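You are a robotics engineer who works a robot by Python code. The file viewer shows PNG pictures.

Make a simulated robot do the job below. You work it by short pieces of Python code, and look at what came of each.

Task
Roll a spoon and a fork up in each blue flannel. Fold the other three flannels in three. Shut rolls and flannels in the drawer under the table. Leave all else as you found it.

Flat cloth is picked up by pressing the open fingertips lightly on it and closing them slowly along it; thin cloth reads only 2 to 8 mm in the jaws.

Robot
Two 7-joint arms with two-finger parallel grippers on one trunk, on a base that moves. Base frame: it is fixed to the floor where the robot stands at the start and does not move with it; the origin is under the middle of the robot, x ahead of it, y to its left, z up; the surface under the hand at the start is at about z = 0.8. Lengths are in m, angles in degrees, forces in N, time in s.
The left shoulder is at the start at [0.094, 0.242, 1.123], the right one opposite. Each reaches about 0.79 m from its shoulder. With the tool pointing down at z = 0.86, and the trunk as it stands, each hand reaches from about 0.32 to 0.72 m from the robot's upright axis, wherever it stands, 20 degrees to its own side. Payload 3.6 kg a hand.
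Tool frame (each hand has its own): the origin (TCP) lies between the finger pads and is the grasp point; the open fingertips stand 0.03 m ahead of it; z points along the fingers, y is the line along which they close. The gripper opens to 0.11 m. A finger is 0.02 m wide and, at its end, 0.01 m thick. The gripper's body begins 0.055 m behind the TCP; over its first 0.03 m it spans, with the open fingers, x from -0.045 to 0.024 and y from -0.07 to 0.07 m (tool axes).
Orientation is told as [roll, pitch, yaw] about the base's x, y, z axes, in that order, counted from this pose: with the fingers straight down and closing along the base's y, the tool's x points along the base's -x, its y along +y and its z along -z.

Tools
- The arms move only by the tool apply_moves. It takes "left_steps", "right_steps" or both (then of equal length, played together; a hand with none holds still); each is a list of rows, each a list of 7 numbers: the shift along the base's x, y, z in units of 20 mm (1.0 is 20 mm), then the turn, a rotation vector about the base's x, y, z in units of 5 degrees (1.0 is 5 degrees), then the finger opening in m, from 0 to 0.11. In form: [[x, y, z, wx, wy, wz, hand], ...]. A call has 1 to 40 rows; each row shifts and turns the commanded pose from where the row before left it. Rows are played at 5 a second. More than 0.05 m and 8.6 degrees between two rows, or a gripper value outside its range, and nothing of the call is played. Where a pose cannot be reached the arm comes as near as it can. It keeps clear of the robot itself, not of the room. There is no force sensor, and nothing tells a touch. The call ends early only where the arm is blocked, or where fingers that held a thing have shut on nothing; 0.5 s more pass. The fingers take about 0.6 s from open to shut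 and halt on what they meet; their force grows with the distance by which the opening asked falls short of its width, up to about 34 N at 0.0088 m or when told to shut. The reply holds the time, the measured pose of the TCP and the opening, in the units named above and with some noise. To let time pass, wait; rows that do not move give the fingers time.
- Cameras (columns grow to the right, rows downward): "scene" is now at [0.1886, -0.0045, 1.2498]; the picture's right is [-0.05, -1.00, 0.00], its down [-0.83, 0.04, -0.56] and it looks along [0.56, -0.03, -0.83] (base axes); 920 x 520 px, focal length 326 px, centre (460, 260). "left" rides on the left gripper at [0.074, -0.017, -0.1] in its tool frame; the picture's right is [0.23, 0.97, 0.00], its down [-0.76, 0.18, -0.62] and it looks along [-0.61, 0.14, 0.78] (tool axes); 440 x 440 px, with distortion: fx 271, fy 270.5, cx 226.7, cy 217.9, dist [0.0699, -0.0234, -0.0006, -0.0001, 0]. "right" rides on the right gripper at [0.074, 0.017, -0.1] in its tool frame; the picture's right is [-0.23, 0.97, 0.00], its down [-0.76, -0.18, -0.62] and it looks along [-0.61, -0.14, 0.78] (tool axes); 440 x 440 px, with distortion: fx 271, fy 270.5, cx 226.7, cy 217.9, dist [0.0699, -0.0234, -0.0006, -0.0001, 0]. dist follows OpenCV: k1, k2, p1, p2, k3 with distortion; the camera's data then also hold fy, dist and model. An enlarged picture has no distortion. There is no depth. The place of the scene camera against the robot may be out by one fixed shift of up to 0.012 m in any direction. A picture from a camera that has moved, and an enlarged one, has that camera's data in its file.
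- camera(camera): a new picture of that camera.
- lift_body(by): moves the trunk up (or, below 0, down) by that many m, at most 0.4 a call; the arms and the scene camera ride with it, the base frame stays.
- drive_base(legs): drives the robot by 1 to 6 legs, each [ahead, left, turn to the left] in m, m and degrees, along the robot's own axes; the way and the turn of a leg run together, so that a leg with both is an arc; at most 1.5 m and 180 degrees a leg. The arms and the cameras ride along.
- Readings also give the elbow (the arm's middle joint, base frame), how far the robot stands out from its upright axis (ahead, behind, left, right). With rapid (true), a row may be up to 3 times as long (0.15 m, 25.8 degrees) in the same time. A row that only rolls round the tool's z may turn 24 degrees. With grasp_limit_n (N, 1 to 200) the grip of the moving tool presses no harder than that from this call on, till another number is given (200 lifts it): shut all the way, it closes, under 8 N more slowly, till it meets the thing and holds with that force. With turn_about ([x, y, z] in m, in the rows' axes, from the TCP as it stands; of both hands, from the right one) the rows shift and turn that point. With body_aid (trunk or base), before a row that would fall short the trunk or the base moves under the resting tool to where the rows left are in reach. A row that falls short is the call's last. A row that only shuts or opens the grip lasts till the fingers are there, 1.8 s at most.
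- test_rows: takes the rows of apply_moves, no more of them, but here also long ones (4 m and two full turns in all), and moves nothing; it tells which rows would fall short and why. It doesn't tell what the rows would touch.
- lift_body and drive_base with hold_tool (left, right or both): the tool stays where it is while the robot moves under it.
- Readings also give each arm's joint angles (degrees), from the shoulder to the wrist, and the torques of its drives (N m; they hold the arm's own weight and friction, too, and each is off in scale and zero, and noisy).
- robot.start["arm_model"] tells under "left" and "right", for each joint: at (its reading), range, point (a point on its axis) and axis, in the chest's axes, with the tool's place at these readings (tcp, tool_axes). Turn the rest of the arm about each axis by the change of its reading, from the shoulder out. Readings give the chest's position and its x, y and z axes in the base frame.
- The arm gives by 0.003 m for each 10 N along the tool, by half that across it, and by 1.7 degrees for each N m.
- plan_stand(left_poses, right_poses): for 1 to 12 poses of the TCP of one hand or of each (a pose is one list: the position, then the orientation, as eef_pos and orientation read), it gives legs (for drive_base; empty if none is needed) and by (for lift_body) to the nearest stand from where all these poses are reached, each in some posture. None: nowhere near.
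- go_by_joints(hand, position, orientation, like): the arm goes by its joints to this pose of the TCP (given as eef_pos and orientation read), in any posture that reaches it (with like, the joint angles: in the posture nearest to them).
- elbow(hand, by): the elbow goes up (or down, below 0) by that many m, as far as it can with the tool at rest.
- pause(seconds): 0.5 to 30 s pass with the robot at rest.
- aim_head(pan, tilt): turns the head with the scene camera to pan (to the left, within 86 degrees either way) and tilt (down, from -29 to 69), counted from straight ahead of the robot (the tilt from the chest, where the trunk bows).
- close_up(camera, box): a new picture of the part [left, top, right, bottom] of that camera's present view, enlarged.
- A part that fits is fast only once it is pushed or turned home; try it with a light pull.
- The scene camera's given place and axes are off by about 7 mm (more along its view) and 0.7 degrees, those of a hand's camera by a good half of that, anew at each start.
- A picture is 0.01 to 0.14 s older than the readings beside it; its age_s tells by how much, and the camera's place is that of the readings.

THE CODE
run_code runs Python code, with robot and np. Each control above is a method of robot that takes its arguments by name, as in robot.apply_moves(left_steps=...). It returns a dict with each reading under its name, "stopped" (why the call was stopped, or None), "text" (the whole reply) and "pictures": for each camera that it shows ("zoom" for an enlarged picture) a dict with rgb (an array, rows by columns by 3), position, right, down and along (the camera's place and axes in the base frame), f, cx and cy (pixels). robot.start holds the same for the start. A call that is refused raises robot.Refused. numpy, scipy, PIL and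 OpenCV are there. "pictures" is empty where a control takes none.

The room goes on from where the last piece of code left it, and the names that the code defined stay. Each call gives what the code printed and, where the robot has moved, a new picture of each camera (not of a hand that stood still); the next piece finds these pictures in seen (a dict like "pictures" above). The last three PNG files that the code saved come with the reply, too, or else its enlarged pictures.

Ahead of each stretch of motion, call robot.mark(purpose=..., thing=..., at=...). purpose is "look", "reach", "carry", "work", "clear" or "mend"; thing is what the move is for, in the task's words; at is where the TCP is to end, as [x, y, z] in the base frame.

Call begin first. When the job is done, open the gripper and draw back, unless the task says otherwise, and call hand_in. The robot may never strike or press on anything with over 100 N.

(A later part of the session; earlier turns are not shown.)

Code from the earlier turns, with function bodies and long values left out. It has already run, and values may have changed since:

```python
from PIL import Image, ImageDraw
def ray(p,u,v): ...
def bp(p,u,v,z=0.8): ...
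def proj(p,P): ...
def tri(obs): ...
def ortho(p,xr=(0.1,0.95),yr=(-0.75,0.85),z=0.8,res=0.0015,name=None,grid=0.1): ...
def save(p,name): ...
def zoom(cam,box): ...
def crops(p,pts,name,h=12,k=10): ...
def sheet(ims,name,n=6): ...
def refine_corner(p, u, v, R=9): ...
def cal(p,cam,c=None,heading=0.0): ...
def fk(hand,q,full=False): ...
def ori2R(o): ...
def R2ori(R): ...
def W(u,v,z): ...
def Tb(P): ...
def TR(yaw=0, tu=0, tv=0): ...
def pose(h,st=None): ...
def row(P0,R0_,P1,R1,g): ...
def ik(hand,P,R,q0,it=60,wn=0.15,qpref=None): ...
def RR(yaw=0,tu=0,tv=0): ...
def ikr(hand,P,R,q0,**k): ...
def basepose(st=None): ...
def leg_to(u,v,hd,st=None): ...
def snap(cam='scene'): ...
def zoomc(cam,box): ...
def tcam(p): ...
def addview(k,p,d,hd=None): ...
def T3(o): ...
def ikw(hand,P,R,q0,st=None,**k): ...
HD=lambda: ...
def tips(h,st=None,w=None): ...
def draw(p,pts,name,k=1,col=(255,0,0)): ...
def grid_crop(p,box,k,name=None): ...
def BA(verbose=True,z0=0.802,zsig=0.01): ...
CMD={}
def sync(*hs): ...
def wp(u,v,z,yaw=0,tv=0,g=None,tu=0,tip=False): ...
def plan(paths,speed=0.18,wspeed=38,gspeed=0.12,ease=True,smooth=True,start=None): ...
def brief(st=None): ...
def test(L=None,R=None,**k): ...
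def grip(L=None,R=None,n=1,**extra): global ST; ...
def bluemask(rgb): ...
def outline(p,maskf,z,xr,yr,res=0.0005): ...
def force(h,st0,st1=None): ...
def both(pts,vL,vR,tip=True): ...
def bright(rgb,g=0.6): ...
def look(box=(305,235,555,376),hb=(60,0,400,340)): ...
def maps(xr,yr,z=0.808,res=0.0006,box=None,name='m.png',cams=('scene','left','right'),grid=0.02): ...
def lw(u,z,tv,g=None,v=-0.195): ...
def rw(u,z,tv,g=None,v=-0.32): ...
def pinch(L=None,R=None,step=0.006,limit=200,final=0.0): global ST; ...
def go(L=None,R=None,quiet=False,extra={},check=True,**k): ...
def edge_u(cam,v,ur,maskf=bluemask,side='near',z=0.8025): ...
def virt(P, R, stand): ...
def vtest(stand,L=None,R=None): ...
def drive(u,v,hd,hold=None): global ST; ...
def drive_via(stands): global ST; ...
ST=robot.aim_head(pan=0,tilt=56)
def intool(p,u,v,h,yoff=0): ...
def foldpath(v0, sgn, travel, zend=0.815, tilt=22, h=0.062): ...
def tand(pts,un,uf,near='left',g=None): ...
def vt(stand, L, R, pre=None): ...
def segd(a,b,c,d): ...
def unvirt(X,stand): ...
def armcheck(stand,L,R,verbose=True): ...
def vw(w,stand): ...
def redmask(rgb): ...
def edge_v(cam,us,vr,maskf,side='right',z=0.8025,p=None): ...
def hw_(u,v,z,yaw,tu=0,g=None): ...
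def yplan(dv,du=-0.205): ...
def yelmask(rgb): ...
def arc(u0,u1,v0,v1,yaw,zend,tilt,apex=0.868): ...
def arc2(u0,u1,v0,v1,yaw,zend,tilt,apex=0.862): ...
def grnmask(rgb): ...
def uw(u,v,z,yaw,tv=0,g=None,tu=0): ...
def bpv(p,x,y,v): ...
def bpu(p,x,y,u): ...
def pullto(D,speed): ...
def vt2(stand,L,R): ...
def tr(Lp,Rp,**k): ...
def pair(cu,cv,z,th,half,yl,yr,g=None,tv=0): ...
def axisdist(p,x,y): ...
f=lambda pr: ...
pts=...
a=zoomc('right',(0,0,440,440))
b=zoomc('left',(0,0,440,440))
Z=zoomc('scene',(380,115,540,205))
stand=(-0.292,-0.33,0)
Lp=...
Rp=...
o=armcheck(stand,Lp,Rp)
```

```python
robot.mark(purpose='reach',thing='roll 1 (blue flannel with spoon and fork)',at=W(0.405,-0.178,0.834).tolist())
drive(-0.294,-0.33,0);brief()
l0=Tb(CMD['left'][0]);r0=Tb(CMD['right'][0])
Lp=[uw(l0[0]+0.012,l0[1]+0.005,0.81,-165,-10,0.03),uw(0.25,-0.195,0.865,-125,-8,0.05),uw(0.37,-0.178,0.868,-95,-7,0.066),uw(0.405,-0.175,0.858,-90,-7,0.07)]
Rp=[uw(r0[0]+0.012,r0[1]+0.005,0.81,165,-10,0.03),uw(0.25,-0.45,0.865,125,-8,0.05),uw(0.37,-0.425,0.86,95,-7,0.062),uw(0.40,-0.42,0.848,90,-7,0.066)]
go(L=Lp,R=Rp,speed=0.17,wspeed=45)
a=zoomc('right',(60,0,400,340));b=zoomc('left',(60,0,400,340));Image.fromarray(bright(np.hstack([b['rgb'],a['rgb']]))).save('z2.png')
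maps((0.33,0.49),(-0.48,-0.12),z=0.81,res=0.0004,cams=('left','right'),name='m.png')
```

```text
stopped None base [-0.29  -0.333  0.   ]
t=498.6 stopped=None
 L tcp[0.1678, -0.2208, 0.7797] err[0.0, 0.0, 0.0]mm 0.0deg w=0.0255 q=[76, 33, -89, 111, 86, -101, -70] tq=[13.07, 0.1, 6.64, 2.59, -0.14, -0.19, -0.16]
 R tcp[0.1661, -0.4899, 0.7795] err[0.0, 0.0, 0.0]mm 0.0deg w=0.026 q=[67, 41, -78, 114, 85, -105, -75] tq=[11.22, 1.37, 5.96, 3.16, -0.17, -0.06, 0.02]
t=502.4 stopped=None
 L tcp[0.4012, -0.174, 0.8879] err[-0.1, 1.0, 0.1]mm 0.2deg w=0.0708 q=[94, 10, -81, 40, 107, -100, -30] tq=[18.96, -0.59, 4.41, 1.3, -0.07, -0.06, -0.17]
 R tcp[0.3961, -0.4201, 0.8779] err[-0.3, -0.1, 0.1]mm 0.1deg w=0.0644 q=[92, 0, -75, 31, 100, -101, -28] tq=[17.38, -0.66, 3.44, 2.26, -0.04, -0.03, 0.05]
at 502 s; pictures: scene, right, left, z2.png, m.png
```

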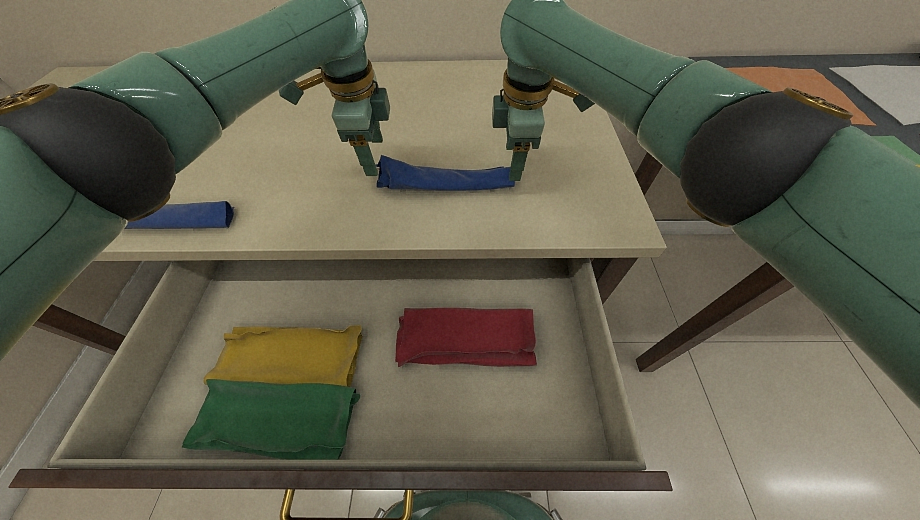

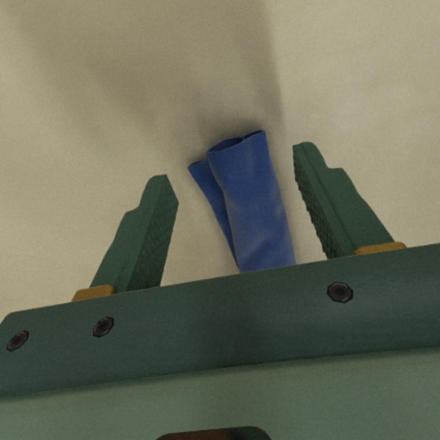

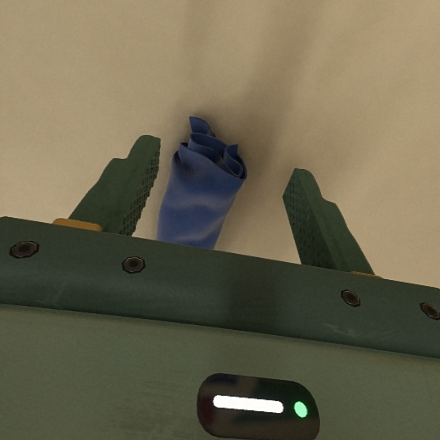

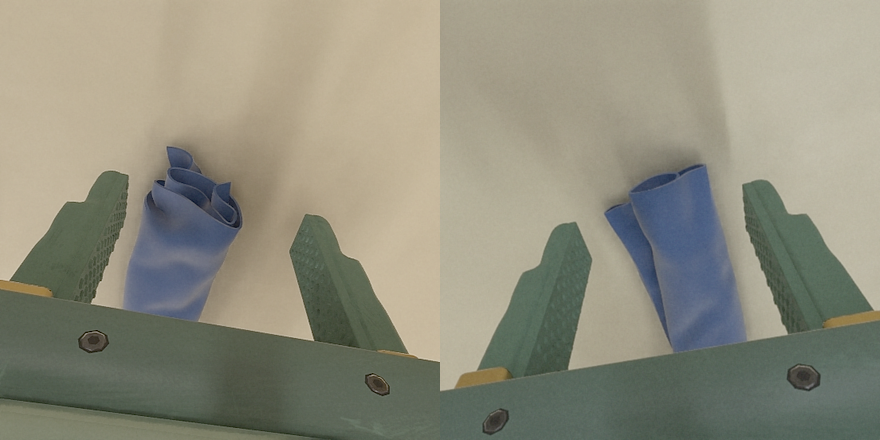

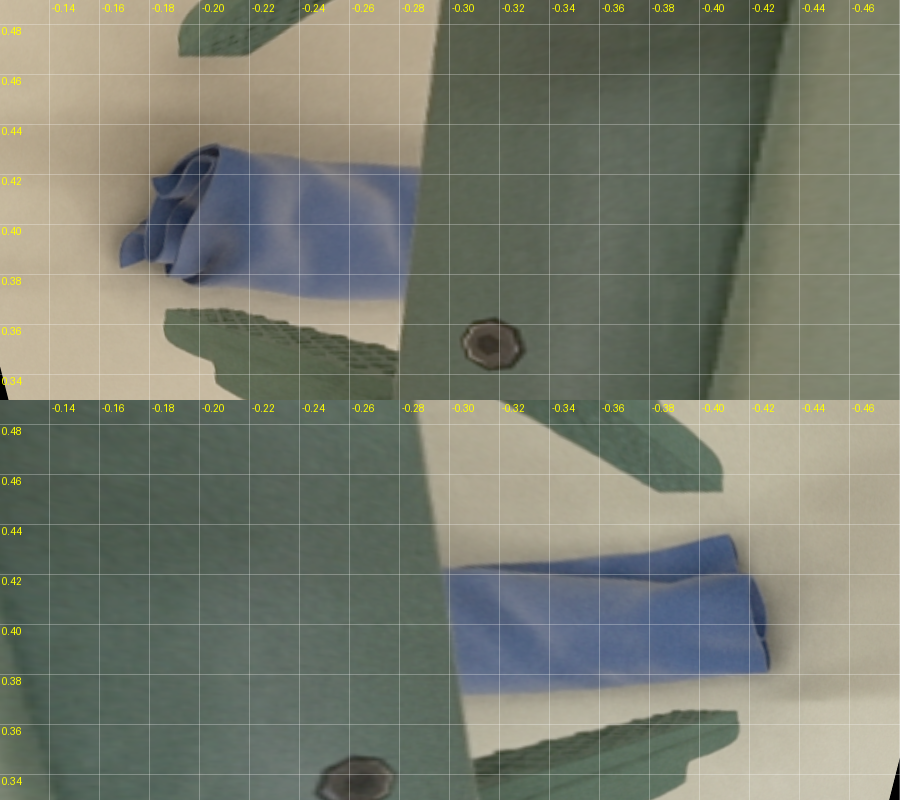

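```python
S=zoomc('scene',(360,140,440,200));Image.fromarray(bright(S['rgb'])).save('z1.png')
Lz=zoomc('left',(150,100,270,220));Image.fromarray(bright(Lz['rgb'])).save('z2.png')
Rz=zoomc('right',(170,105,300,235));Image.fromarray(bright(Rz['rgb'])).save('z3.png')
print(S['rgb'].shape,Lz['rgb'].shape)
```

```text
(520, 920, 3) (440, 440, 3)
at 502 s; pictures: z1.png, z2.png, z3.png
```

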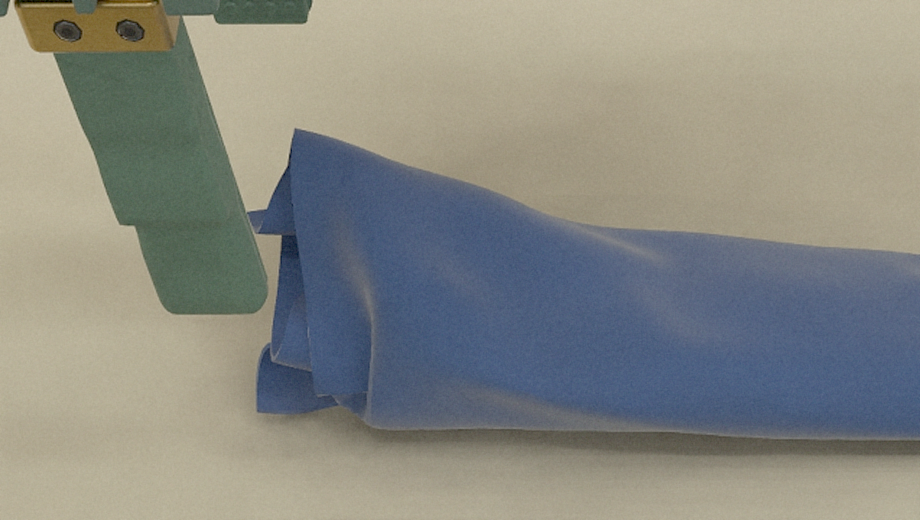

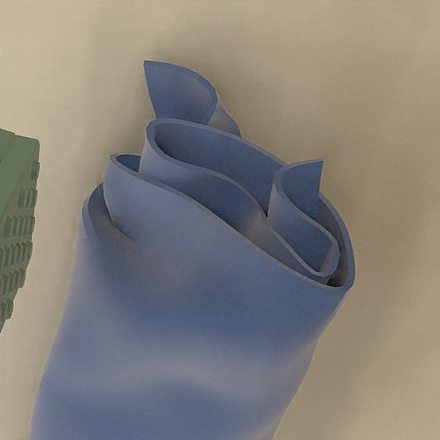

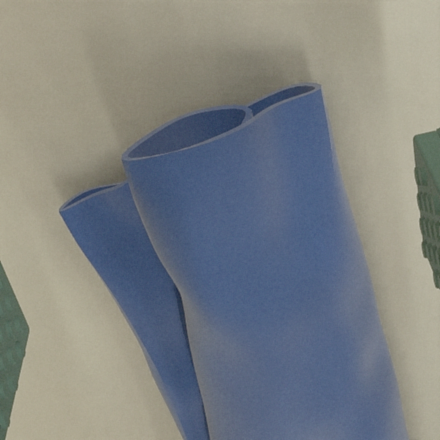

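```python
for n,s,l in [('outer top',(295,129),(352,285)),('outer near',(316,395),(112,156)),('2nd near',(272,358),(150,124)),('bottom corner',(257,412),(145,61)),('outer crease',(372,420),(86,215))]:
    print(n,T3([(S,*s),(Lz,*l)]))
S2=zoomc('scene',(470,150,540,200));Image.fromarray(bright(S2['rgb'])).save('z1.png')
for xy in [(320,85),(125,157),(62,210),(248,110)]: print(xy,[np.round(Tb(bp(Rz,*xy,z)),4) for z in(0.803,0.815)])
```

```text
outer top (array([ 0.417, -0.18 ,  0.855]), [array([ 2.1, -3.1]), array([-2.4, -4.3])])
outer near (array([ 0.379, -0.183,  0.816]), [array([ 5.7, -5.3]), array([-4.5, -8.7])])
2nd near (array([ 0.384, -0.173,  0.822]), [array([ 5.1, -4.6]), array([-4. , -8.1])])
bottom corner (array([ 0.383, -0.168,  0.808]), [array([ 6.2, -5. ]), array([-4.4, -9.5])])
outer crease (array([ 0.375, -0.195,  0.814]), [array([ 9.2, -9.3]), array([ -7.5, -13.6])])
(320, 85) [array([ 0.381, -0.424,  0.803]), array([ 0.381, -0.429,  0.815])]
(125, 157) [array([ 0.422, -0.417,  0.803]), array([ 0.418, -0.422,  0.815])]
(62, 210) [array([ 0.439, -0.407,  0.803]), array([ 0.434, -0.413,  0.815])]
(248, 110) [array([ 0.396, -0.422,  0.803]), array([ 0.394, -0.427,  0.815])]
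at 502 s; pictures: z1.png
```

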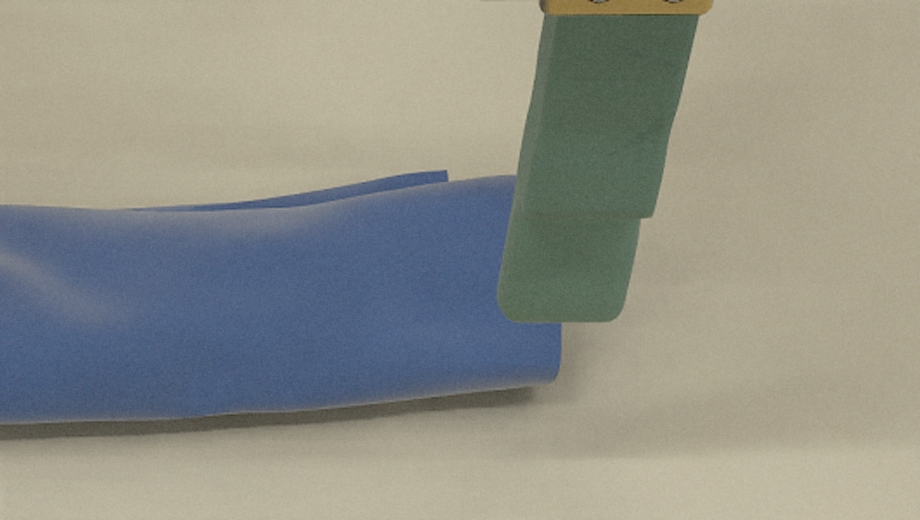

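```python
for tv in (-4,-5,-6,-7):
    Lp=[uw(0.402,-0.183,0.835,-90,tv,0.07),uw(0.402,-0.183,0.8075,-90,tv,0.07)]
    Rp=[uw(0.404,-0.413,0.83,90,tv,0.068),uw(0.404,-0.413,0.8065,90,tv,0.068)]
    t=tr(Lp+[uw(0.404,-0.183,0.80,-90,tv,0.07)],Rp+[uw(0.406,-0.413,0.80,90,tv,0.068)]);print(tv,t[:200])
    if 'every row is in reach' in t: break
TV=tv
go(L=Lp,R=Rp,speed=[0.08,0.05])
a=zoomc('right',(60,0,400,340));b=zoomc('left',(60,0,400,340));Image.fromarray(bright(np.hstack([b['rgb'],a['rgb']]))).save('z2.png')
S=zoomc('scene',(350,120,550,230));Image.fromarray(bright(S['rgb'])).save('z1.png')
```

```text
-4 right hand would fall short: row 2, 3 (row 2: the arm is stretched; short by 0.019 m and 1.0 degrees; the last pose is in reach with the trunk moved by -0.15 m; with body_aid the robot looks for a pla
-5 right hand would fall short: row 2, 3 (row 2: the arm is stretched; short by 0.023 m and 1.0 degrees; the last pose is in reach with the trunk moved by -0.15 m; with body_aid the robot looks for a pla
-6 right hand would fall short: row 2, 3 (row 2: the arm is stretched; short by 0.013 m and 0.0 degrees; the last pose is in reach with the trunk moved by -0.15 m; with body_aid the robot looks for a pla
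-7 right hand would fall short: row 3 (row 3: the arm is stretched; short by 0.007 m and 0.0 degrees; the last pose is in reach with the trunk moved by -0.1 m; with body_aid the robot looks for a place f
t=504.2 stopped=None
 L tcp[0.3978, -0.1823, 0.8369] err[-0.6, 0.7, -0.4]mm 0.2deg w=0.0708 q=[90, 8, -82, 37, 102, -94, -33] tq=[19.2, -0.62, 4.1, 1.33, -0.09, -0.04, -0.15]
 R tcp[0.3985, -0.4133, 0.8362] err[-1.9, -0.3, -0.1]mm 0.2deg w=0.0674 q=[91, -11, -71, 9, 92, -91, -43] tq=[17.17, -1.24, 0.95, 2.3, -0.12, 0.02, 0.02]
at 504 s; pictures: scene, right, left, z2.png, z1.png
```

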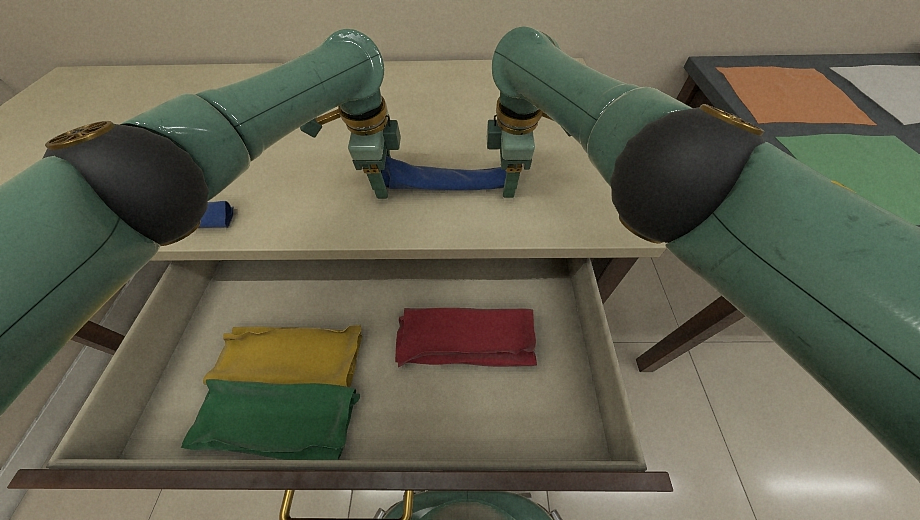

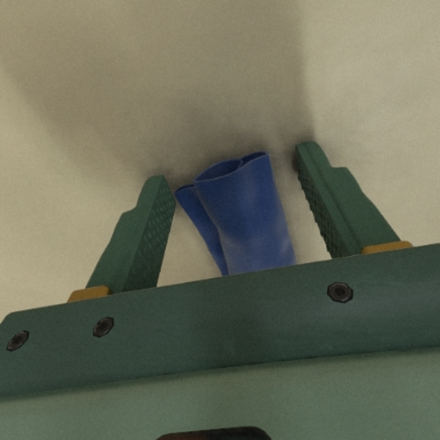

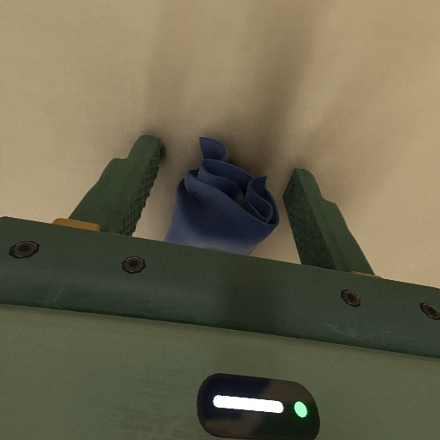

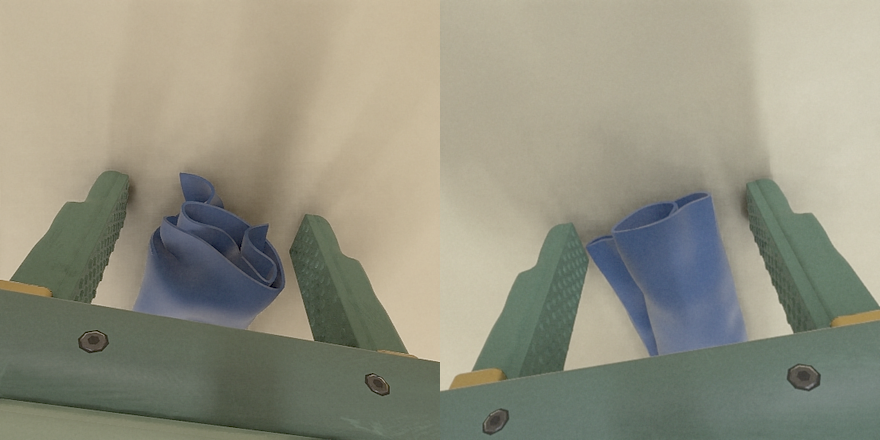

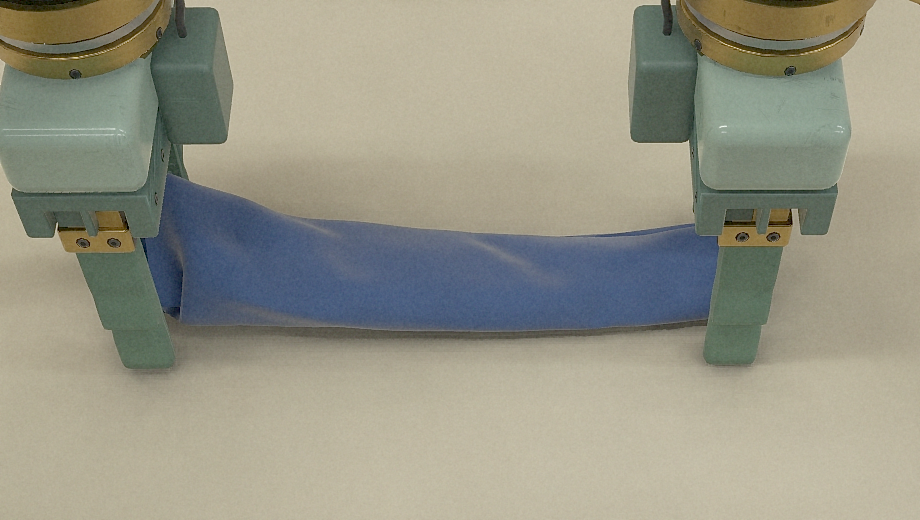

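```python
go(L=[uw(0.401,-0.183,0.8055,-90,-7,0.04)],R=[uw(0.399,-0.413,0.8038,90,-8,0.04)],gspeed=0.07,quiet=True)
grip(L=0,R=0,grasp_limit_n=8)
a=zoomc('right',(60,0,400,340));b=zoomc('left',(60,0,400,340));Image.fromarray(bright(np.hstack([b['rgb'],a['rgb']]))).save('z2.png')
S=zoomc('scene',(350,120,550,230));Image.fromarray(bright(S['rgb'])).save('z1.png')
```

```text
t=508.3 stopped=None
 L tcp[0.3974, -0.1828, 0.8349] err[0.0, 0.2, -0.4]mm 0.4deg w=0.0071 q=[90, 8, -81, 36, 102, -94, -34] tq=[19.27, -1.21, 4.16, 0.98, -0.1, -0.06, -0.21]
 R tcp[0.3944, -0.4131, 0.8338] err[-0.4, -0.1, 0.3]mm 0.1deg w=0.0064 q=[88, -3, -72, 28, 92, -94, -32] tq=[17.3, -1.0, 2.72, 2.15, -0.17, -0.03, 0.01]
at 508 s; pictures: scene, right, left, z2.png, z1.png
```

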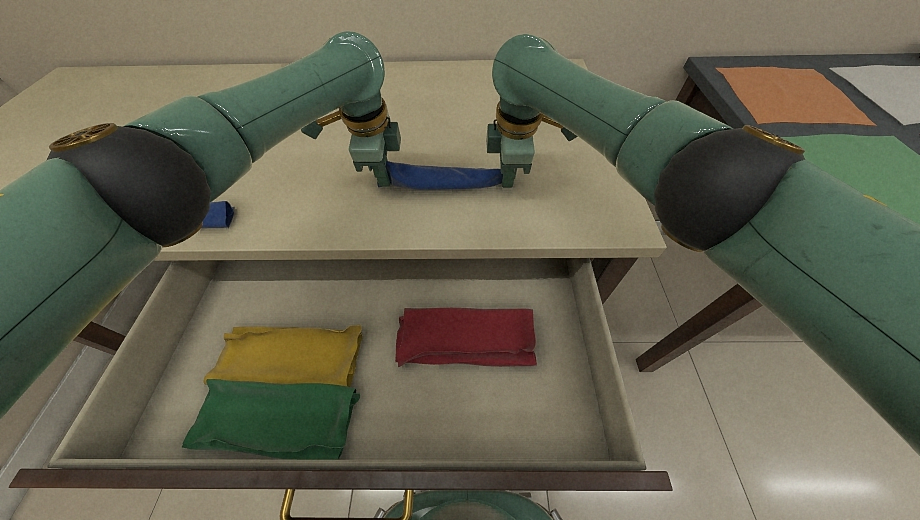

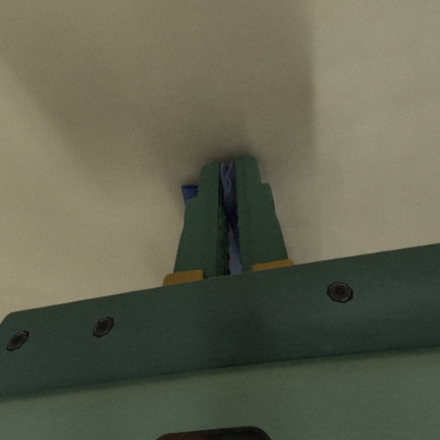

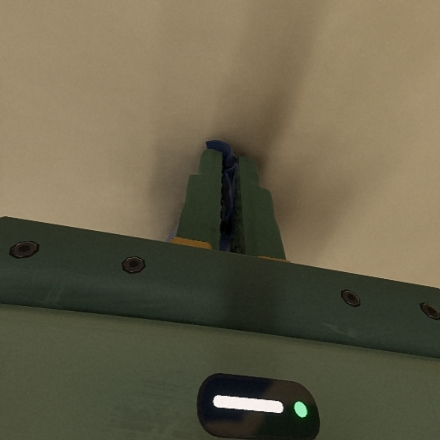

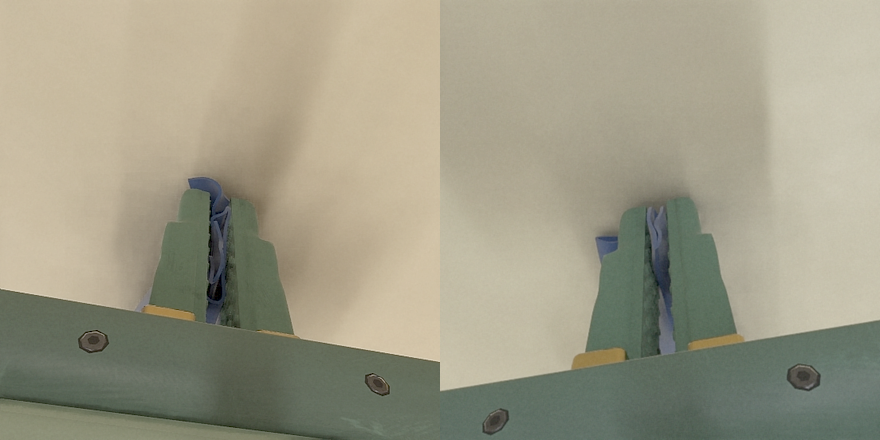

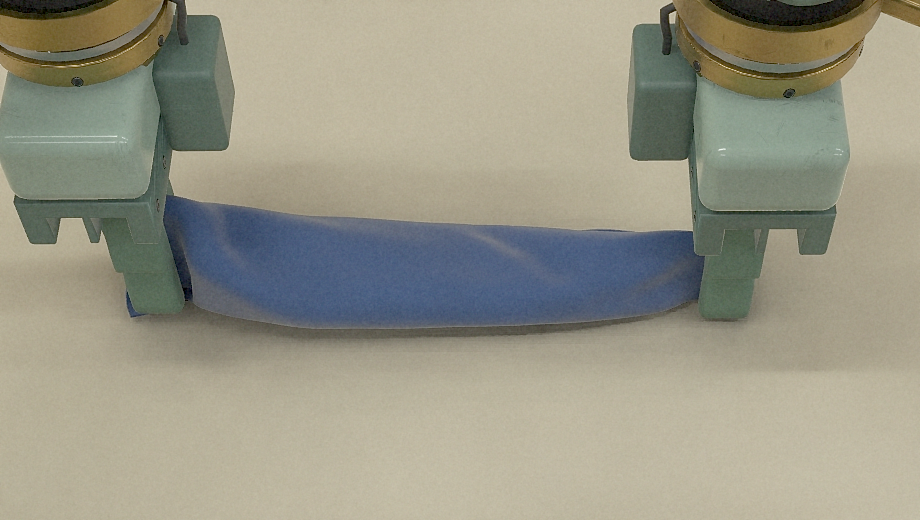

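```python
robot.mark(purpose='carry',thing='roll 1 (blue flannel with spoon and fork)',at=W(-0.005,-0.225,0.705).tolist())
def rp(u,vc,z,tv,half=0.115,g=None,dz=0.0015): return uw(u,vc+half,z+dz/2,-90,tv,g),uw(u,vc-half,z-dz/2,90,tv,g)
pts=[rp(0.395,-0.298,0.83,-7),rp(0.36,-0.30,0.875,-7),rp(0.30,-0.305,0.89,-7)]
go(L=[p[0] for p in pts],R=[p[1] for p in pts],speed=[0.06,0.09,0.11])
a=zoomc('right',(60,0,400,340));b=zoomc('left',(60,0,400,340));Image.fromarray(bright(np.hstack([b['rgb'],a['rgb']]))).save('z2.png')
S=zoomc('scene',(330,120,570,260));Image.fromarray(bright(S['rgb'])).save('z1.png')
```

```text
t=510.8 stopped=None
 L tcp[0.296, -0.189, 0.9202] err[-0.4, 1.0, -0.3]mm 0.2deg w=0.0071 q=[98, 29, -86, 85, 114, -107, 0] tq=[16.73, -0.59, 7.2, 0.11, -0.12, -0.24, -0.2]
 R tcp[0.2969, -0.4204, 0.9192] err[0.6, -0.4, 0.2]mm 0.1deg w=0.0064 q=[92, 20, -77, 81, 111, -116, 7] tq=[16.38, -0.48, 6.66, 1.12, -0.14, -0.23, -0.03]
at 511 s; pictures: scene, right, left, z2.png, z1.png
```

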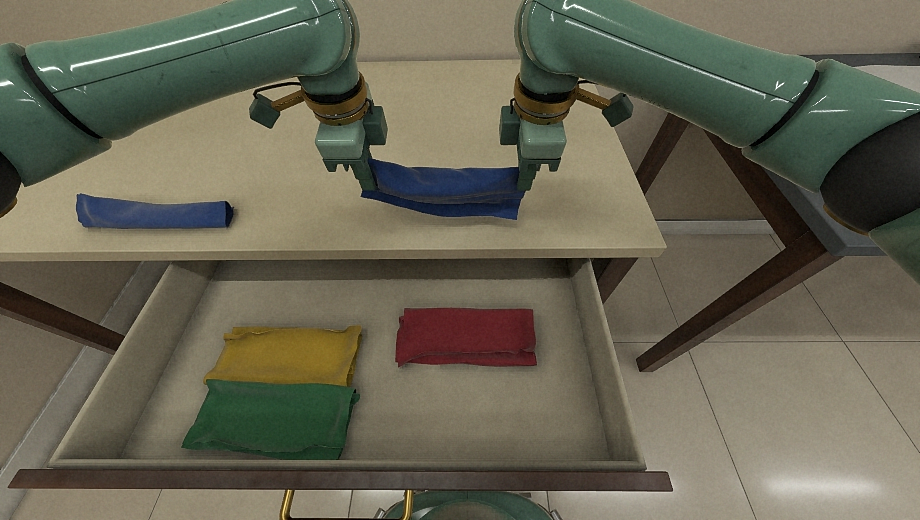

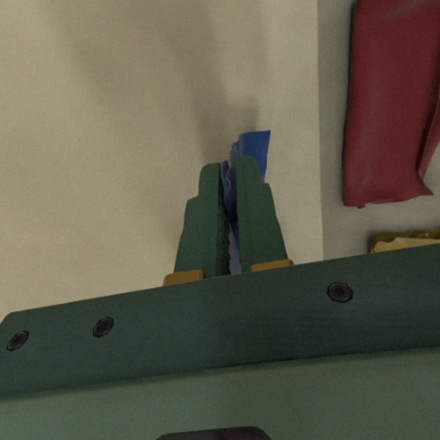

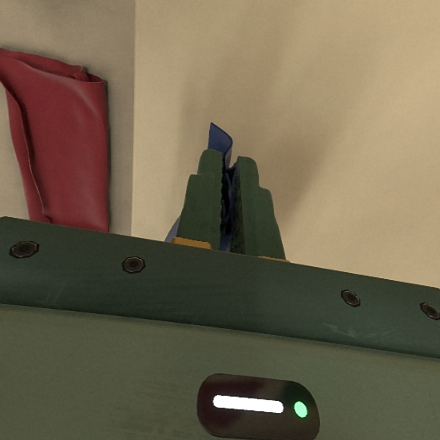

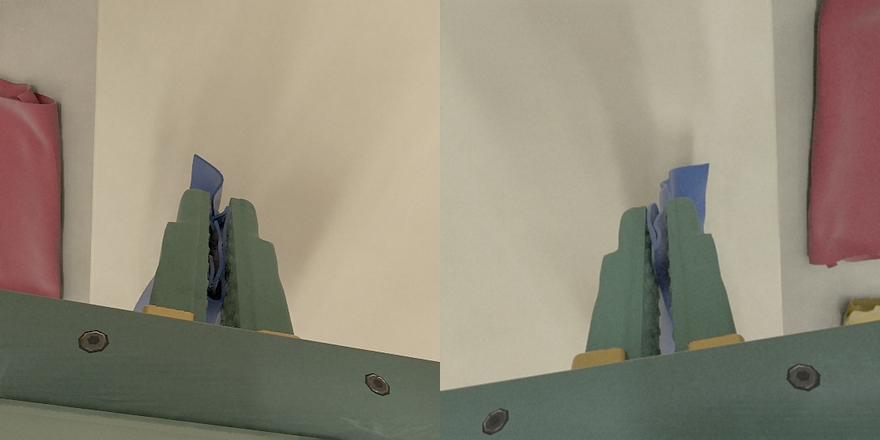

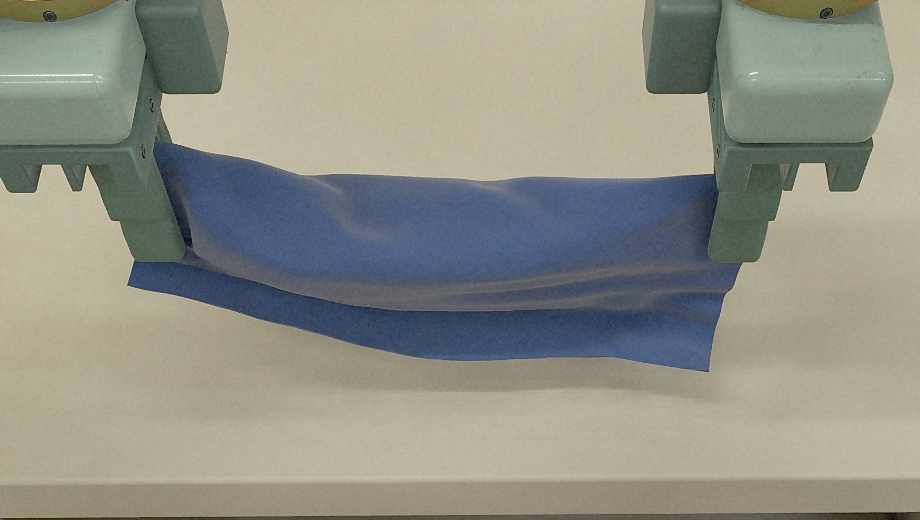

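```python
print('right corner',T3([(S,710,371),(a,269,163)]))
print('left corner',T3([(S,128,286),(b,194,155)]))
for x,y in[(300,328),(430,359),(610,357)]: print(bpu(S,x,y,0.295),bpu(S,x,y,0.31))
for x,y in[(300,296),(430,311),(610,308)]: print('belly',bpu(S,x,y,0.285),bpu(S,x,y,0.295))
```

```text
right corner (array([ 0.281, -0.418,  0.828]), [array([-2. , -1.6]), array([ 1., -2.])])
left corner (array([ 0.287, -0.172,  0.876]), [array([ 0.9, -1. ]), array([-0.8, -1.3])])
[ 0.295 -0.237  0.841] [ 0.31  -0.234  0.825]
[ 0.295 -0.294  0.82 ] [ 0.31  -0.292  0.803]
[ 0.295 -0.376  0.821] [ 0.31  -0.378  0.804]
belly [ 0.285 -0.243  0.871] [ 0.295 -0.24   0.861]
belly [ 0.285 -0.297  0.861] [ 0.295 -0.296  0.851]
belly [ 0.285 -0.373  0.862] [ 0.295 -0.374  0.852]
at 511 s; pictures: none, as the robot has not moved
```

```python
pts=[rp(0.21,-0.325,0.885,-7),rp(0.12,-0.345,0.835,-6),rp(0.072,-0.355,0.77,-5),rp(0.058,-0.355,0.738,-4),rp(0.04,-0.355,0.722,0)]
L=[p[0] for p in pts];R=[p[1] for p in pts]
go(L=L,R=R,speed=[0.13,0.13,0.11,0.06,0.04])
a=zoomc('right',(60,0,400,340));b=zoomc('left',(60,0,400,340));Image.fromarray(bright(np.hstack([b['rgb'],a['rgb']]))).save('z2.png')
S=zoomc('scene',(340,310,620,470));Image.fromarray(bright(S['rgb'])).save('z1.png')
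```

```text
t=515.4 stopped=None
 L tcp[0.0393, -0.24, 0.753] err[-0.7, 0.0, 0.2]mm 0.2deg w=0.0071 q=[79, 30, -105, 124, 88, -97, 38] tq=[11.74, 0.02, 5.84, 2.92, 0.04, -0.15, -0.17]
 R tcp[0.0395, -0.4699, 0.7515] err[-0.5, 0.1, 0.2]mm 0.1deg w=0.0057 q=[67, 41, -93, 128, 86, -104, 32] tq=[9.32, 1.4, 5.14, 3.92, 0.01, -0.09, 0.05]
at 516 s; pictures: scene, right, left, z2.png, z1.png
```

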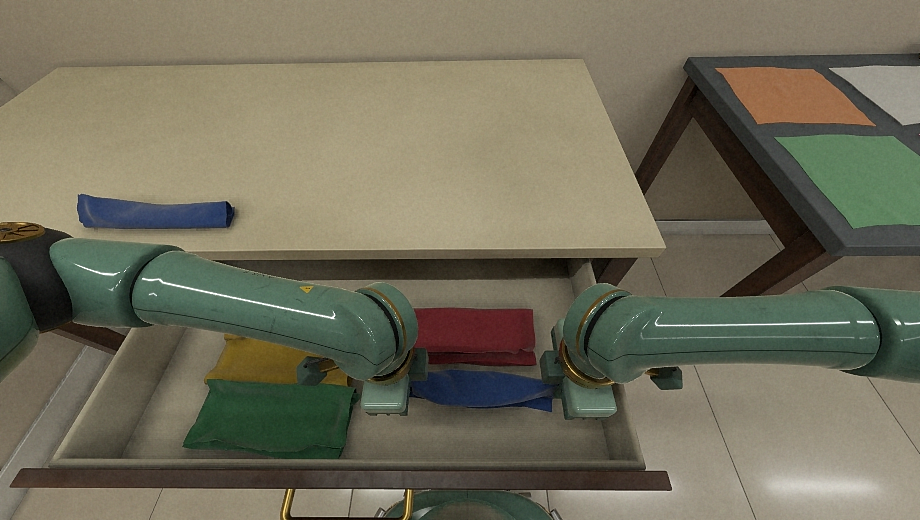

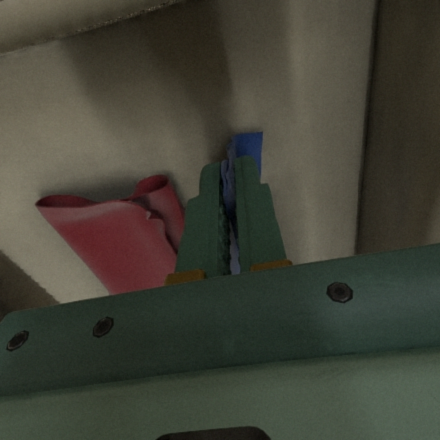

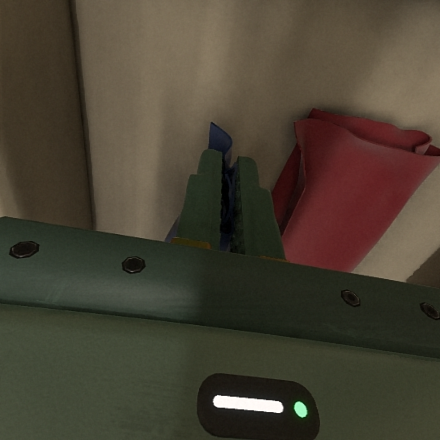

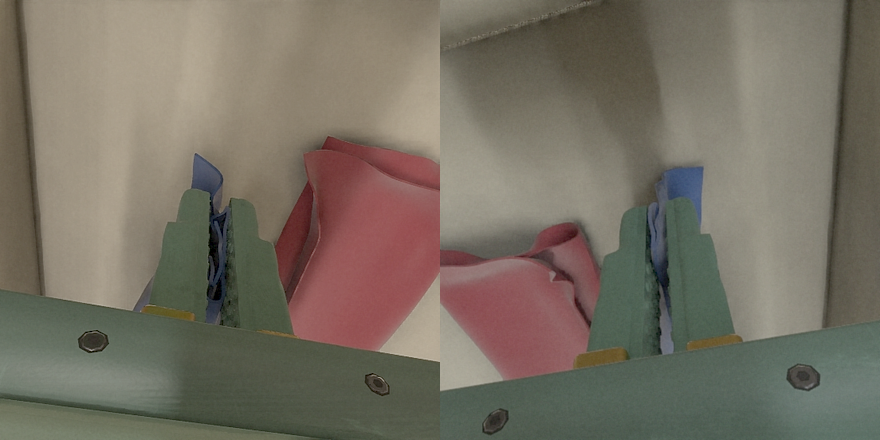

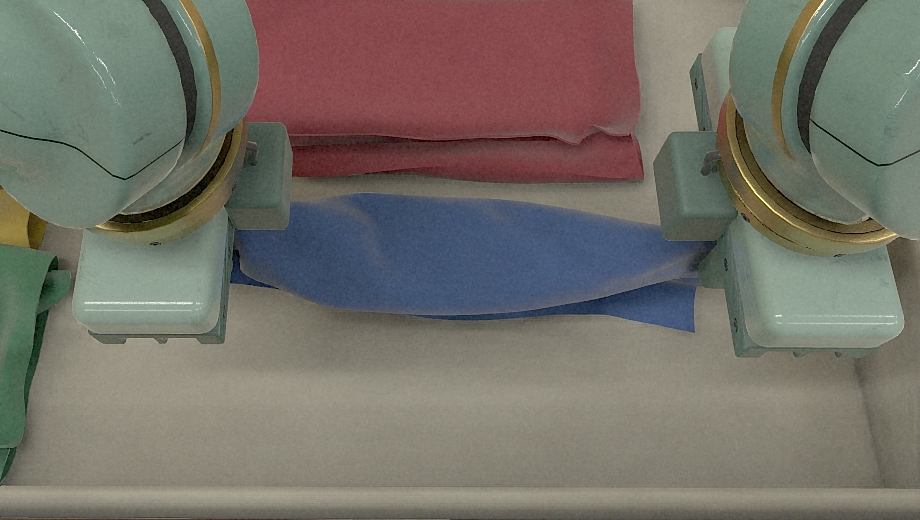

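```python
print('right corner',T3([(S,695,332),(a,263,167)]),np.round(Tb(bp(S,695,332,0.667)),3),np.round(Tb(bp(a,263,167,0.667)),3))
print('front wall foot R',np.round(Tb(bp(a,400,100,0.666)),3),'L',np.round(Tb(bp(b,34,200,0.666)),3))
for x,y in[(430,318),(520,320),(610,315)]: print(np.round(Tb(bp(S,x,y,0.667)),3))
for x,y in[(430,314),(430,195)]: print('belly',np.round(Tb(bp(S,x,y,0.715)),3))
```

```text
right corner (array([ 0.016, -0.47 ,  0.671]), [array([-0.9, -2. ]), array([ 1.8, -1.1])]) [ 0.016 -0.471  0.667] [ 0.017 -0.468  0.667]
front wall foot R [-0.049 -0.484  0.666] L [-0.058 -0.286  0.666]
[ 0.021 -0.341  0.667]
[ 0.021 -0.386  0.667]
[ 0.023 -0.43   0.667]
belly [ 0.015 -0.341  0.715]
belly [ 0.068 -0.341  0.715]
at 516 s; pictures: none, as the robot has not moved
```

```python
st0=ST
pts=[rp(0.028,-0.355,0.713,0),rp(0.006,-0.355,0.704,0),rp(-0.011,-0.355,0.691,6),rp(-0.02,-0.355,0.68,16),rp(-0.023,-0.355,0.6745,25)]
go(L=[p[0] for p in pts],R=[p[1] for p in pts],speed=0.04,wspeed=22)
a=zoomc('right',(60,0,400,340));b=zoomc('left',(60,0,400,340));Image.fromarray(bright(np.hstack([b['rgb'],a['rgb']]))).save('z2.png')
S=zoomc('scene',(340,340,620,500));Image.fromarray(bright(S['rgb'])).save('z1.png')
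```

```text
t=519.3 stopped=None
 L tcp[-0.0107, -0.2391, 0.7023] err[-0.4, 0.9, -0.1]mm 0.2deg w=0.0071 q=[72, 28, -105, 110, 106, -90, 20] tq=[10.46, -0.62, 5.29, 3.36, 0.34, -0.01, -0.18]
 R tcp[-0.0106, -0.4698, 0.7014] err[-0.3, 0.2, 0.5]mm 0.3deg w=0.0055 q=[63, 38, -94, 113, 105, -99, 18] tq=[9.1, 1.12, 4.56, 4.2, 0.39, 0.01, 0.0]
at 519 s; pictures: scene, right, left, z2.png, z1.png
```

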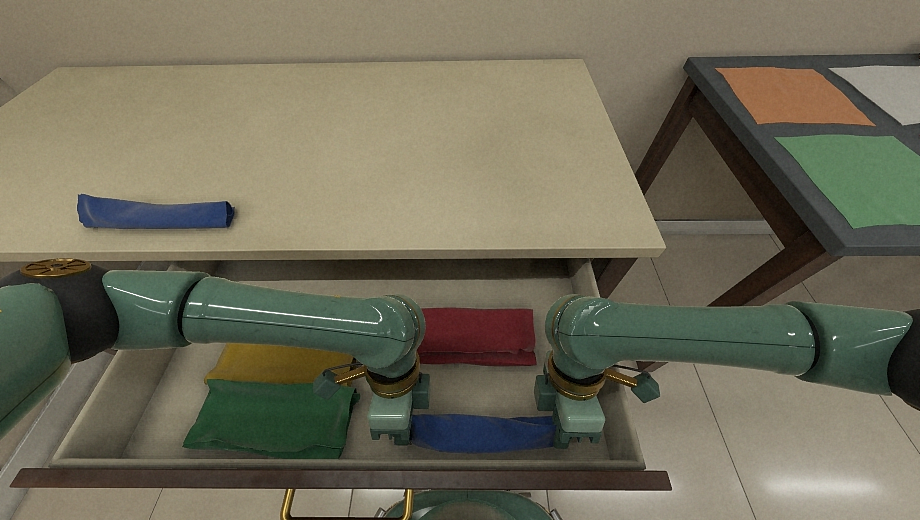

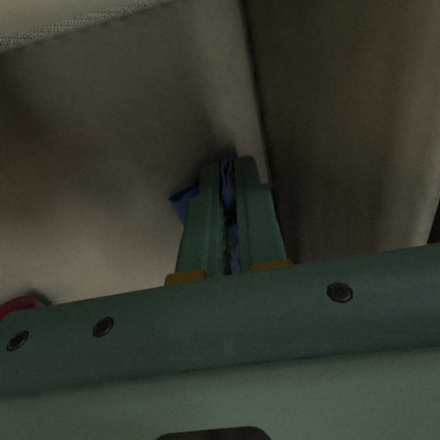

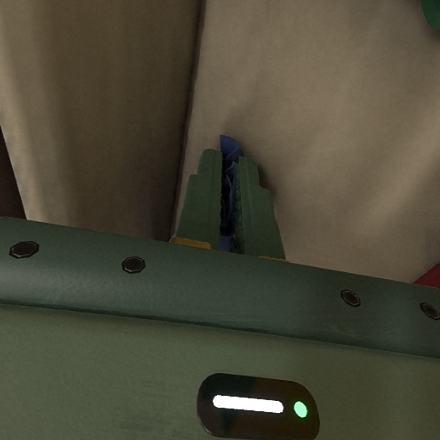

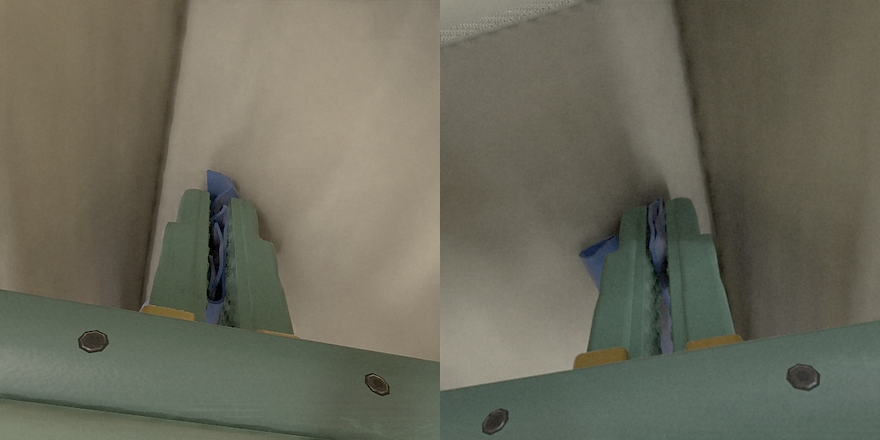

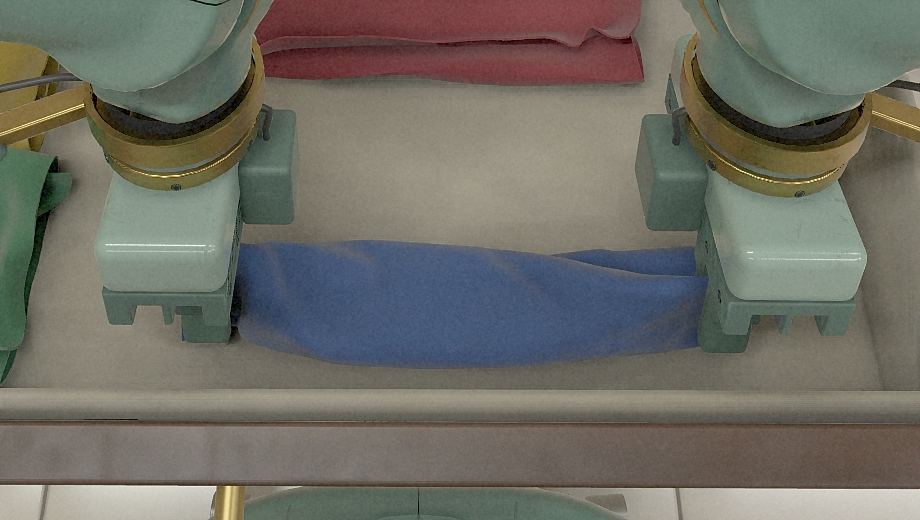

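```python
robot.mark(purpose='clear',thing='roll 1 (blue flannel with spoon and fork)',at=W(0.03,-0.205,0.80).tolist())
pts=[rp(-0.022,-0.355,0.679,25,0.115,0.023)]
go(L=[p[0] for p in pts],R=[p[1] for p in pts],gspeed=0.04,extra={'grasp_limit_n':200},quiet=True)
pts=[rp(-0.021,-0.355,0.682,25,0.13,0.023),rp(-0.018,-0.355,0.688,25,0.144,0.023),rp(-0.002,-0.354,0.725,22,0.147,0.023),rp(0.015,-0.352,0.77,12,0.147,0.023)]
go(L=[p[0] for p in pts],R=[p[1] for p in pts],speed=[0.04,0.05,0.09,0.12])
a=zoomc('right',(60,0,400,340));b=zoomc('left',(60,0,400,340));Image.fromarray(bright(np.hstack([b['rgb'],a['rgb']]))).save('z2.png')
S=zoomc('scene',(340,340,620,500));Image.fromarray(bright(S['rgb'])).save('z1.png')
```

```text
t=522.6 stopped=None
 L tcp[0.0207, -0.2037, 0.7995] err[-0.6, 1.3, -0.6]mm 0.2deg w=0.023 q=[85, 38, -102, 128, 107, -97, 32] tq=[11.62, -0.16, 5.34, 2.65, 0.12, -0.11, -0.14]
 R tcp[0.0205, -0.499, 0.7993] err[-0.7, 0.0, 0.7]mm 0.2deg w=0.023 q=[75, 47, -91, 131, 108, -106, 28] tq=[8.85, 1.72, 5.11, 2.96, 0.17, 0.08, -0.02]
at 523 s; pictures: scene, right, left, z2.png, z1.png
```

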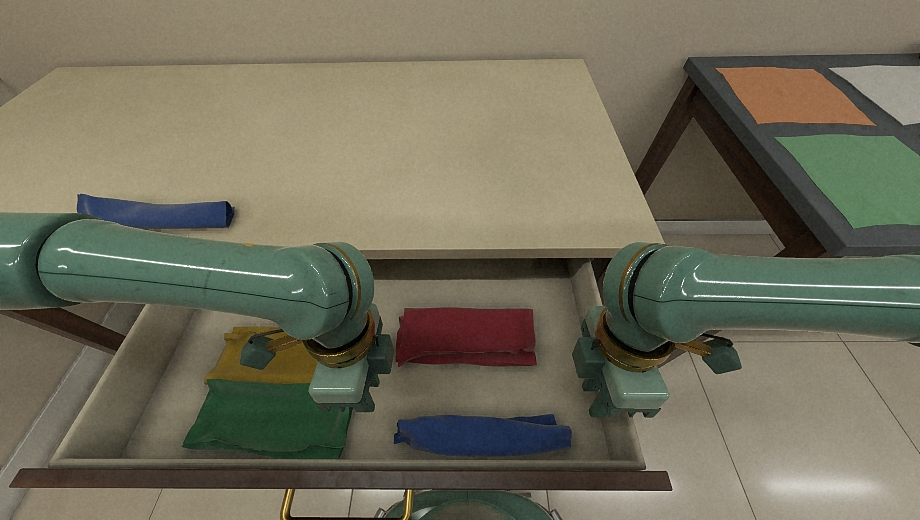

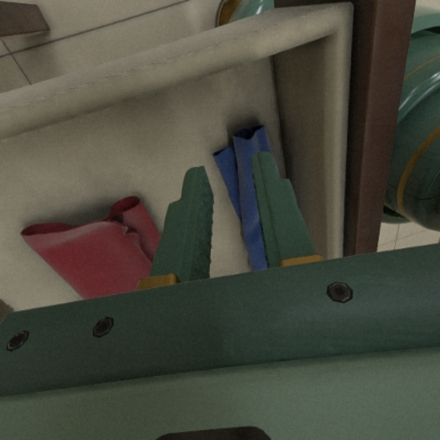

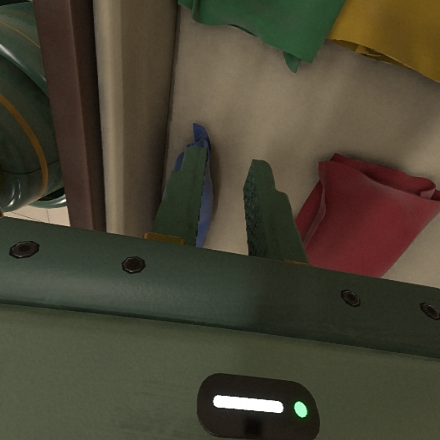

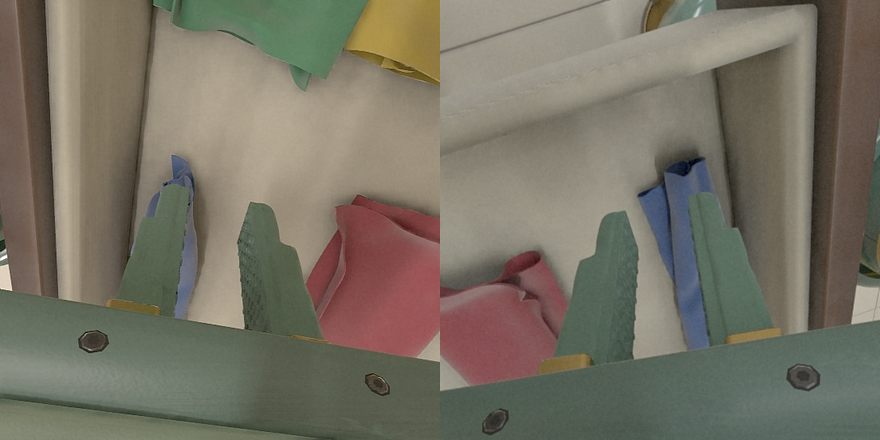

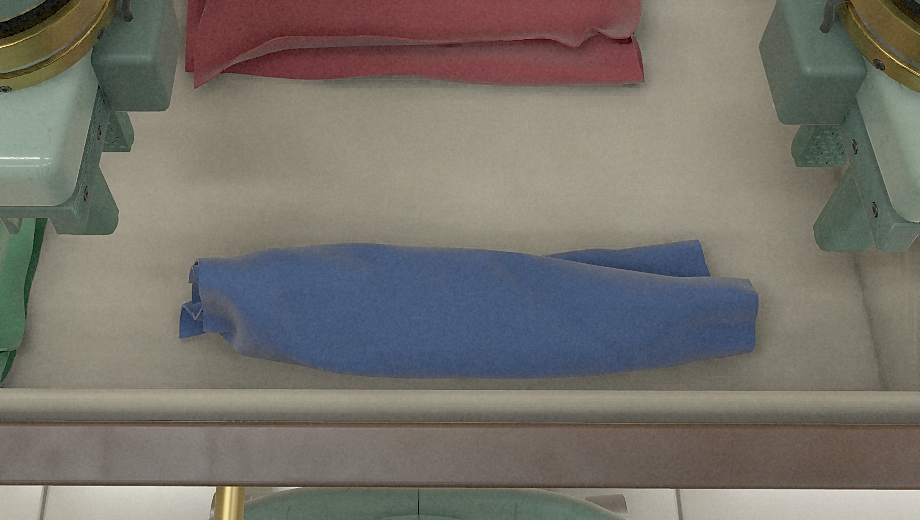

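```python
stand=(-0.318,0.2,0)
Lh=uw(0.318,0.352,0.875,-90,0,0.07);Rh=uw(0.313,0.092,0.865,90,0,0.07)
vt2(stand,[Lh,uw(0.322,0.348,0.80,-90,0)],[Rh,uw(0.318,0.097,0.80,90,0)])
robot.mark(purpose='reach',thing='roll 2 (blue flannel with spoon and fork)',at=W(0.318,0.348,0.834).tolist())
Lv,Rv=vw(Lh,stand),vw(Rh,stand);print(np.round(Tb(Lv[0]),3),np.round(Tb(Rv[0]),3))
go(L=[uw(0.07,-0.198,0.835,-90,8,0.035),uw(0.19,-0.19,0.872,-90,3,0.055),Lv],R=[uw(0.07,-0.488,0.835,90,8,0.035),uw(0.19,-0.465,0.866,90,3,0.055),Rv],speed=0.2,quiet=True)
drive_via([(-0.325,-0.28,0),stand]);brief()
a=zoomc('right',(60,0,400,340));b=zoomc('left',(60,0,400,340));Image.fromarray(bright(np.hstack([b['rgb'],a['rgb']]))).save('z2.png')
maps((0.24,0.40),(0.04,0.42),z=0.81,res=0.0005,name='m.png')
```

```text
[-0.318  0.2    0.   ] every row is in reach
[ 0.345 -0.181  0.905] [ 0.34  -0.441  0.895]
stopped None base [-0.321  0.198 -0.3  ]
t=529.0 stopped=None
 L tcp[0.3169, 0.3508, 0.9041] err[0.0, 0.0, 0.0]mm 0.0deg w=0.0711 q=[98, 19, -87, 59, 120, -109, -15] tq=[18.45, -1.04, 5.82, 0.44, -0.04, -0.2, -0.11]
 R tcp[0.3124, 0.0896, 0.8948] err[0.0, 0.0, 0.0]mm 0.0deg w=0.0683 q=[92, 13, -77, 57, 114, -115, -10] tq=[16.61, -0.08, 5.63, 1.73, 0.01, 0.03, -0.01]
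at 529 s; pictures: scene, right, left, z2.png, m.png
```

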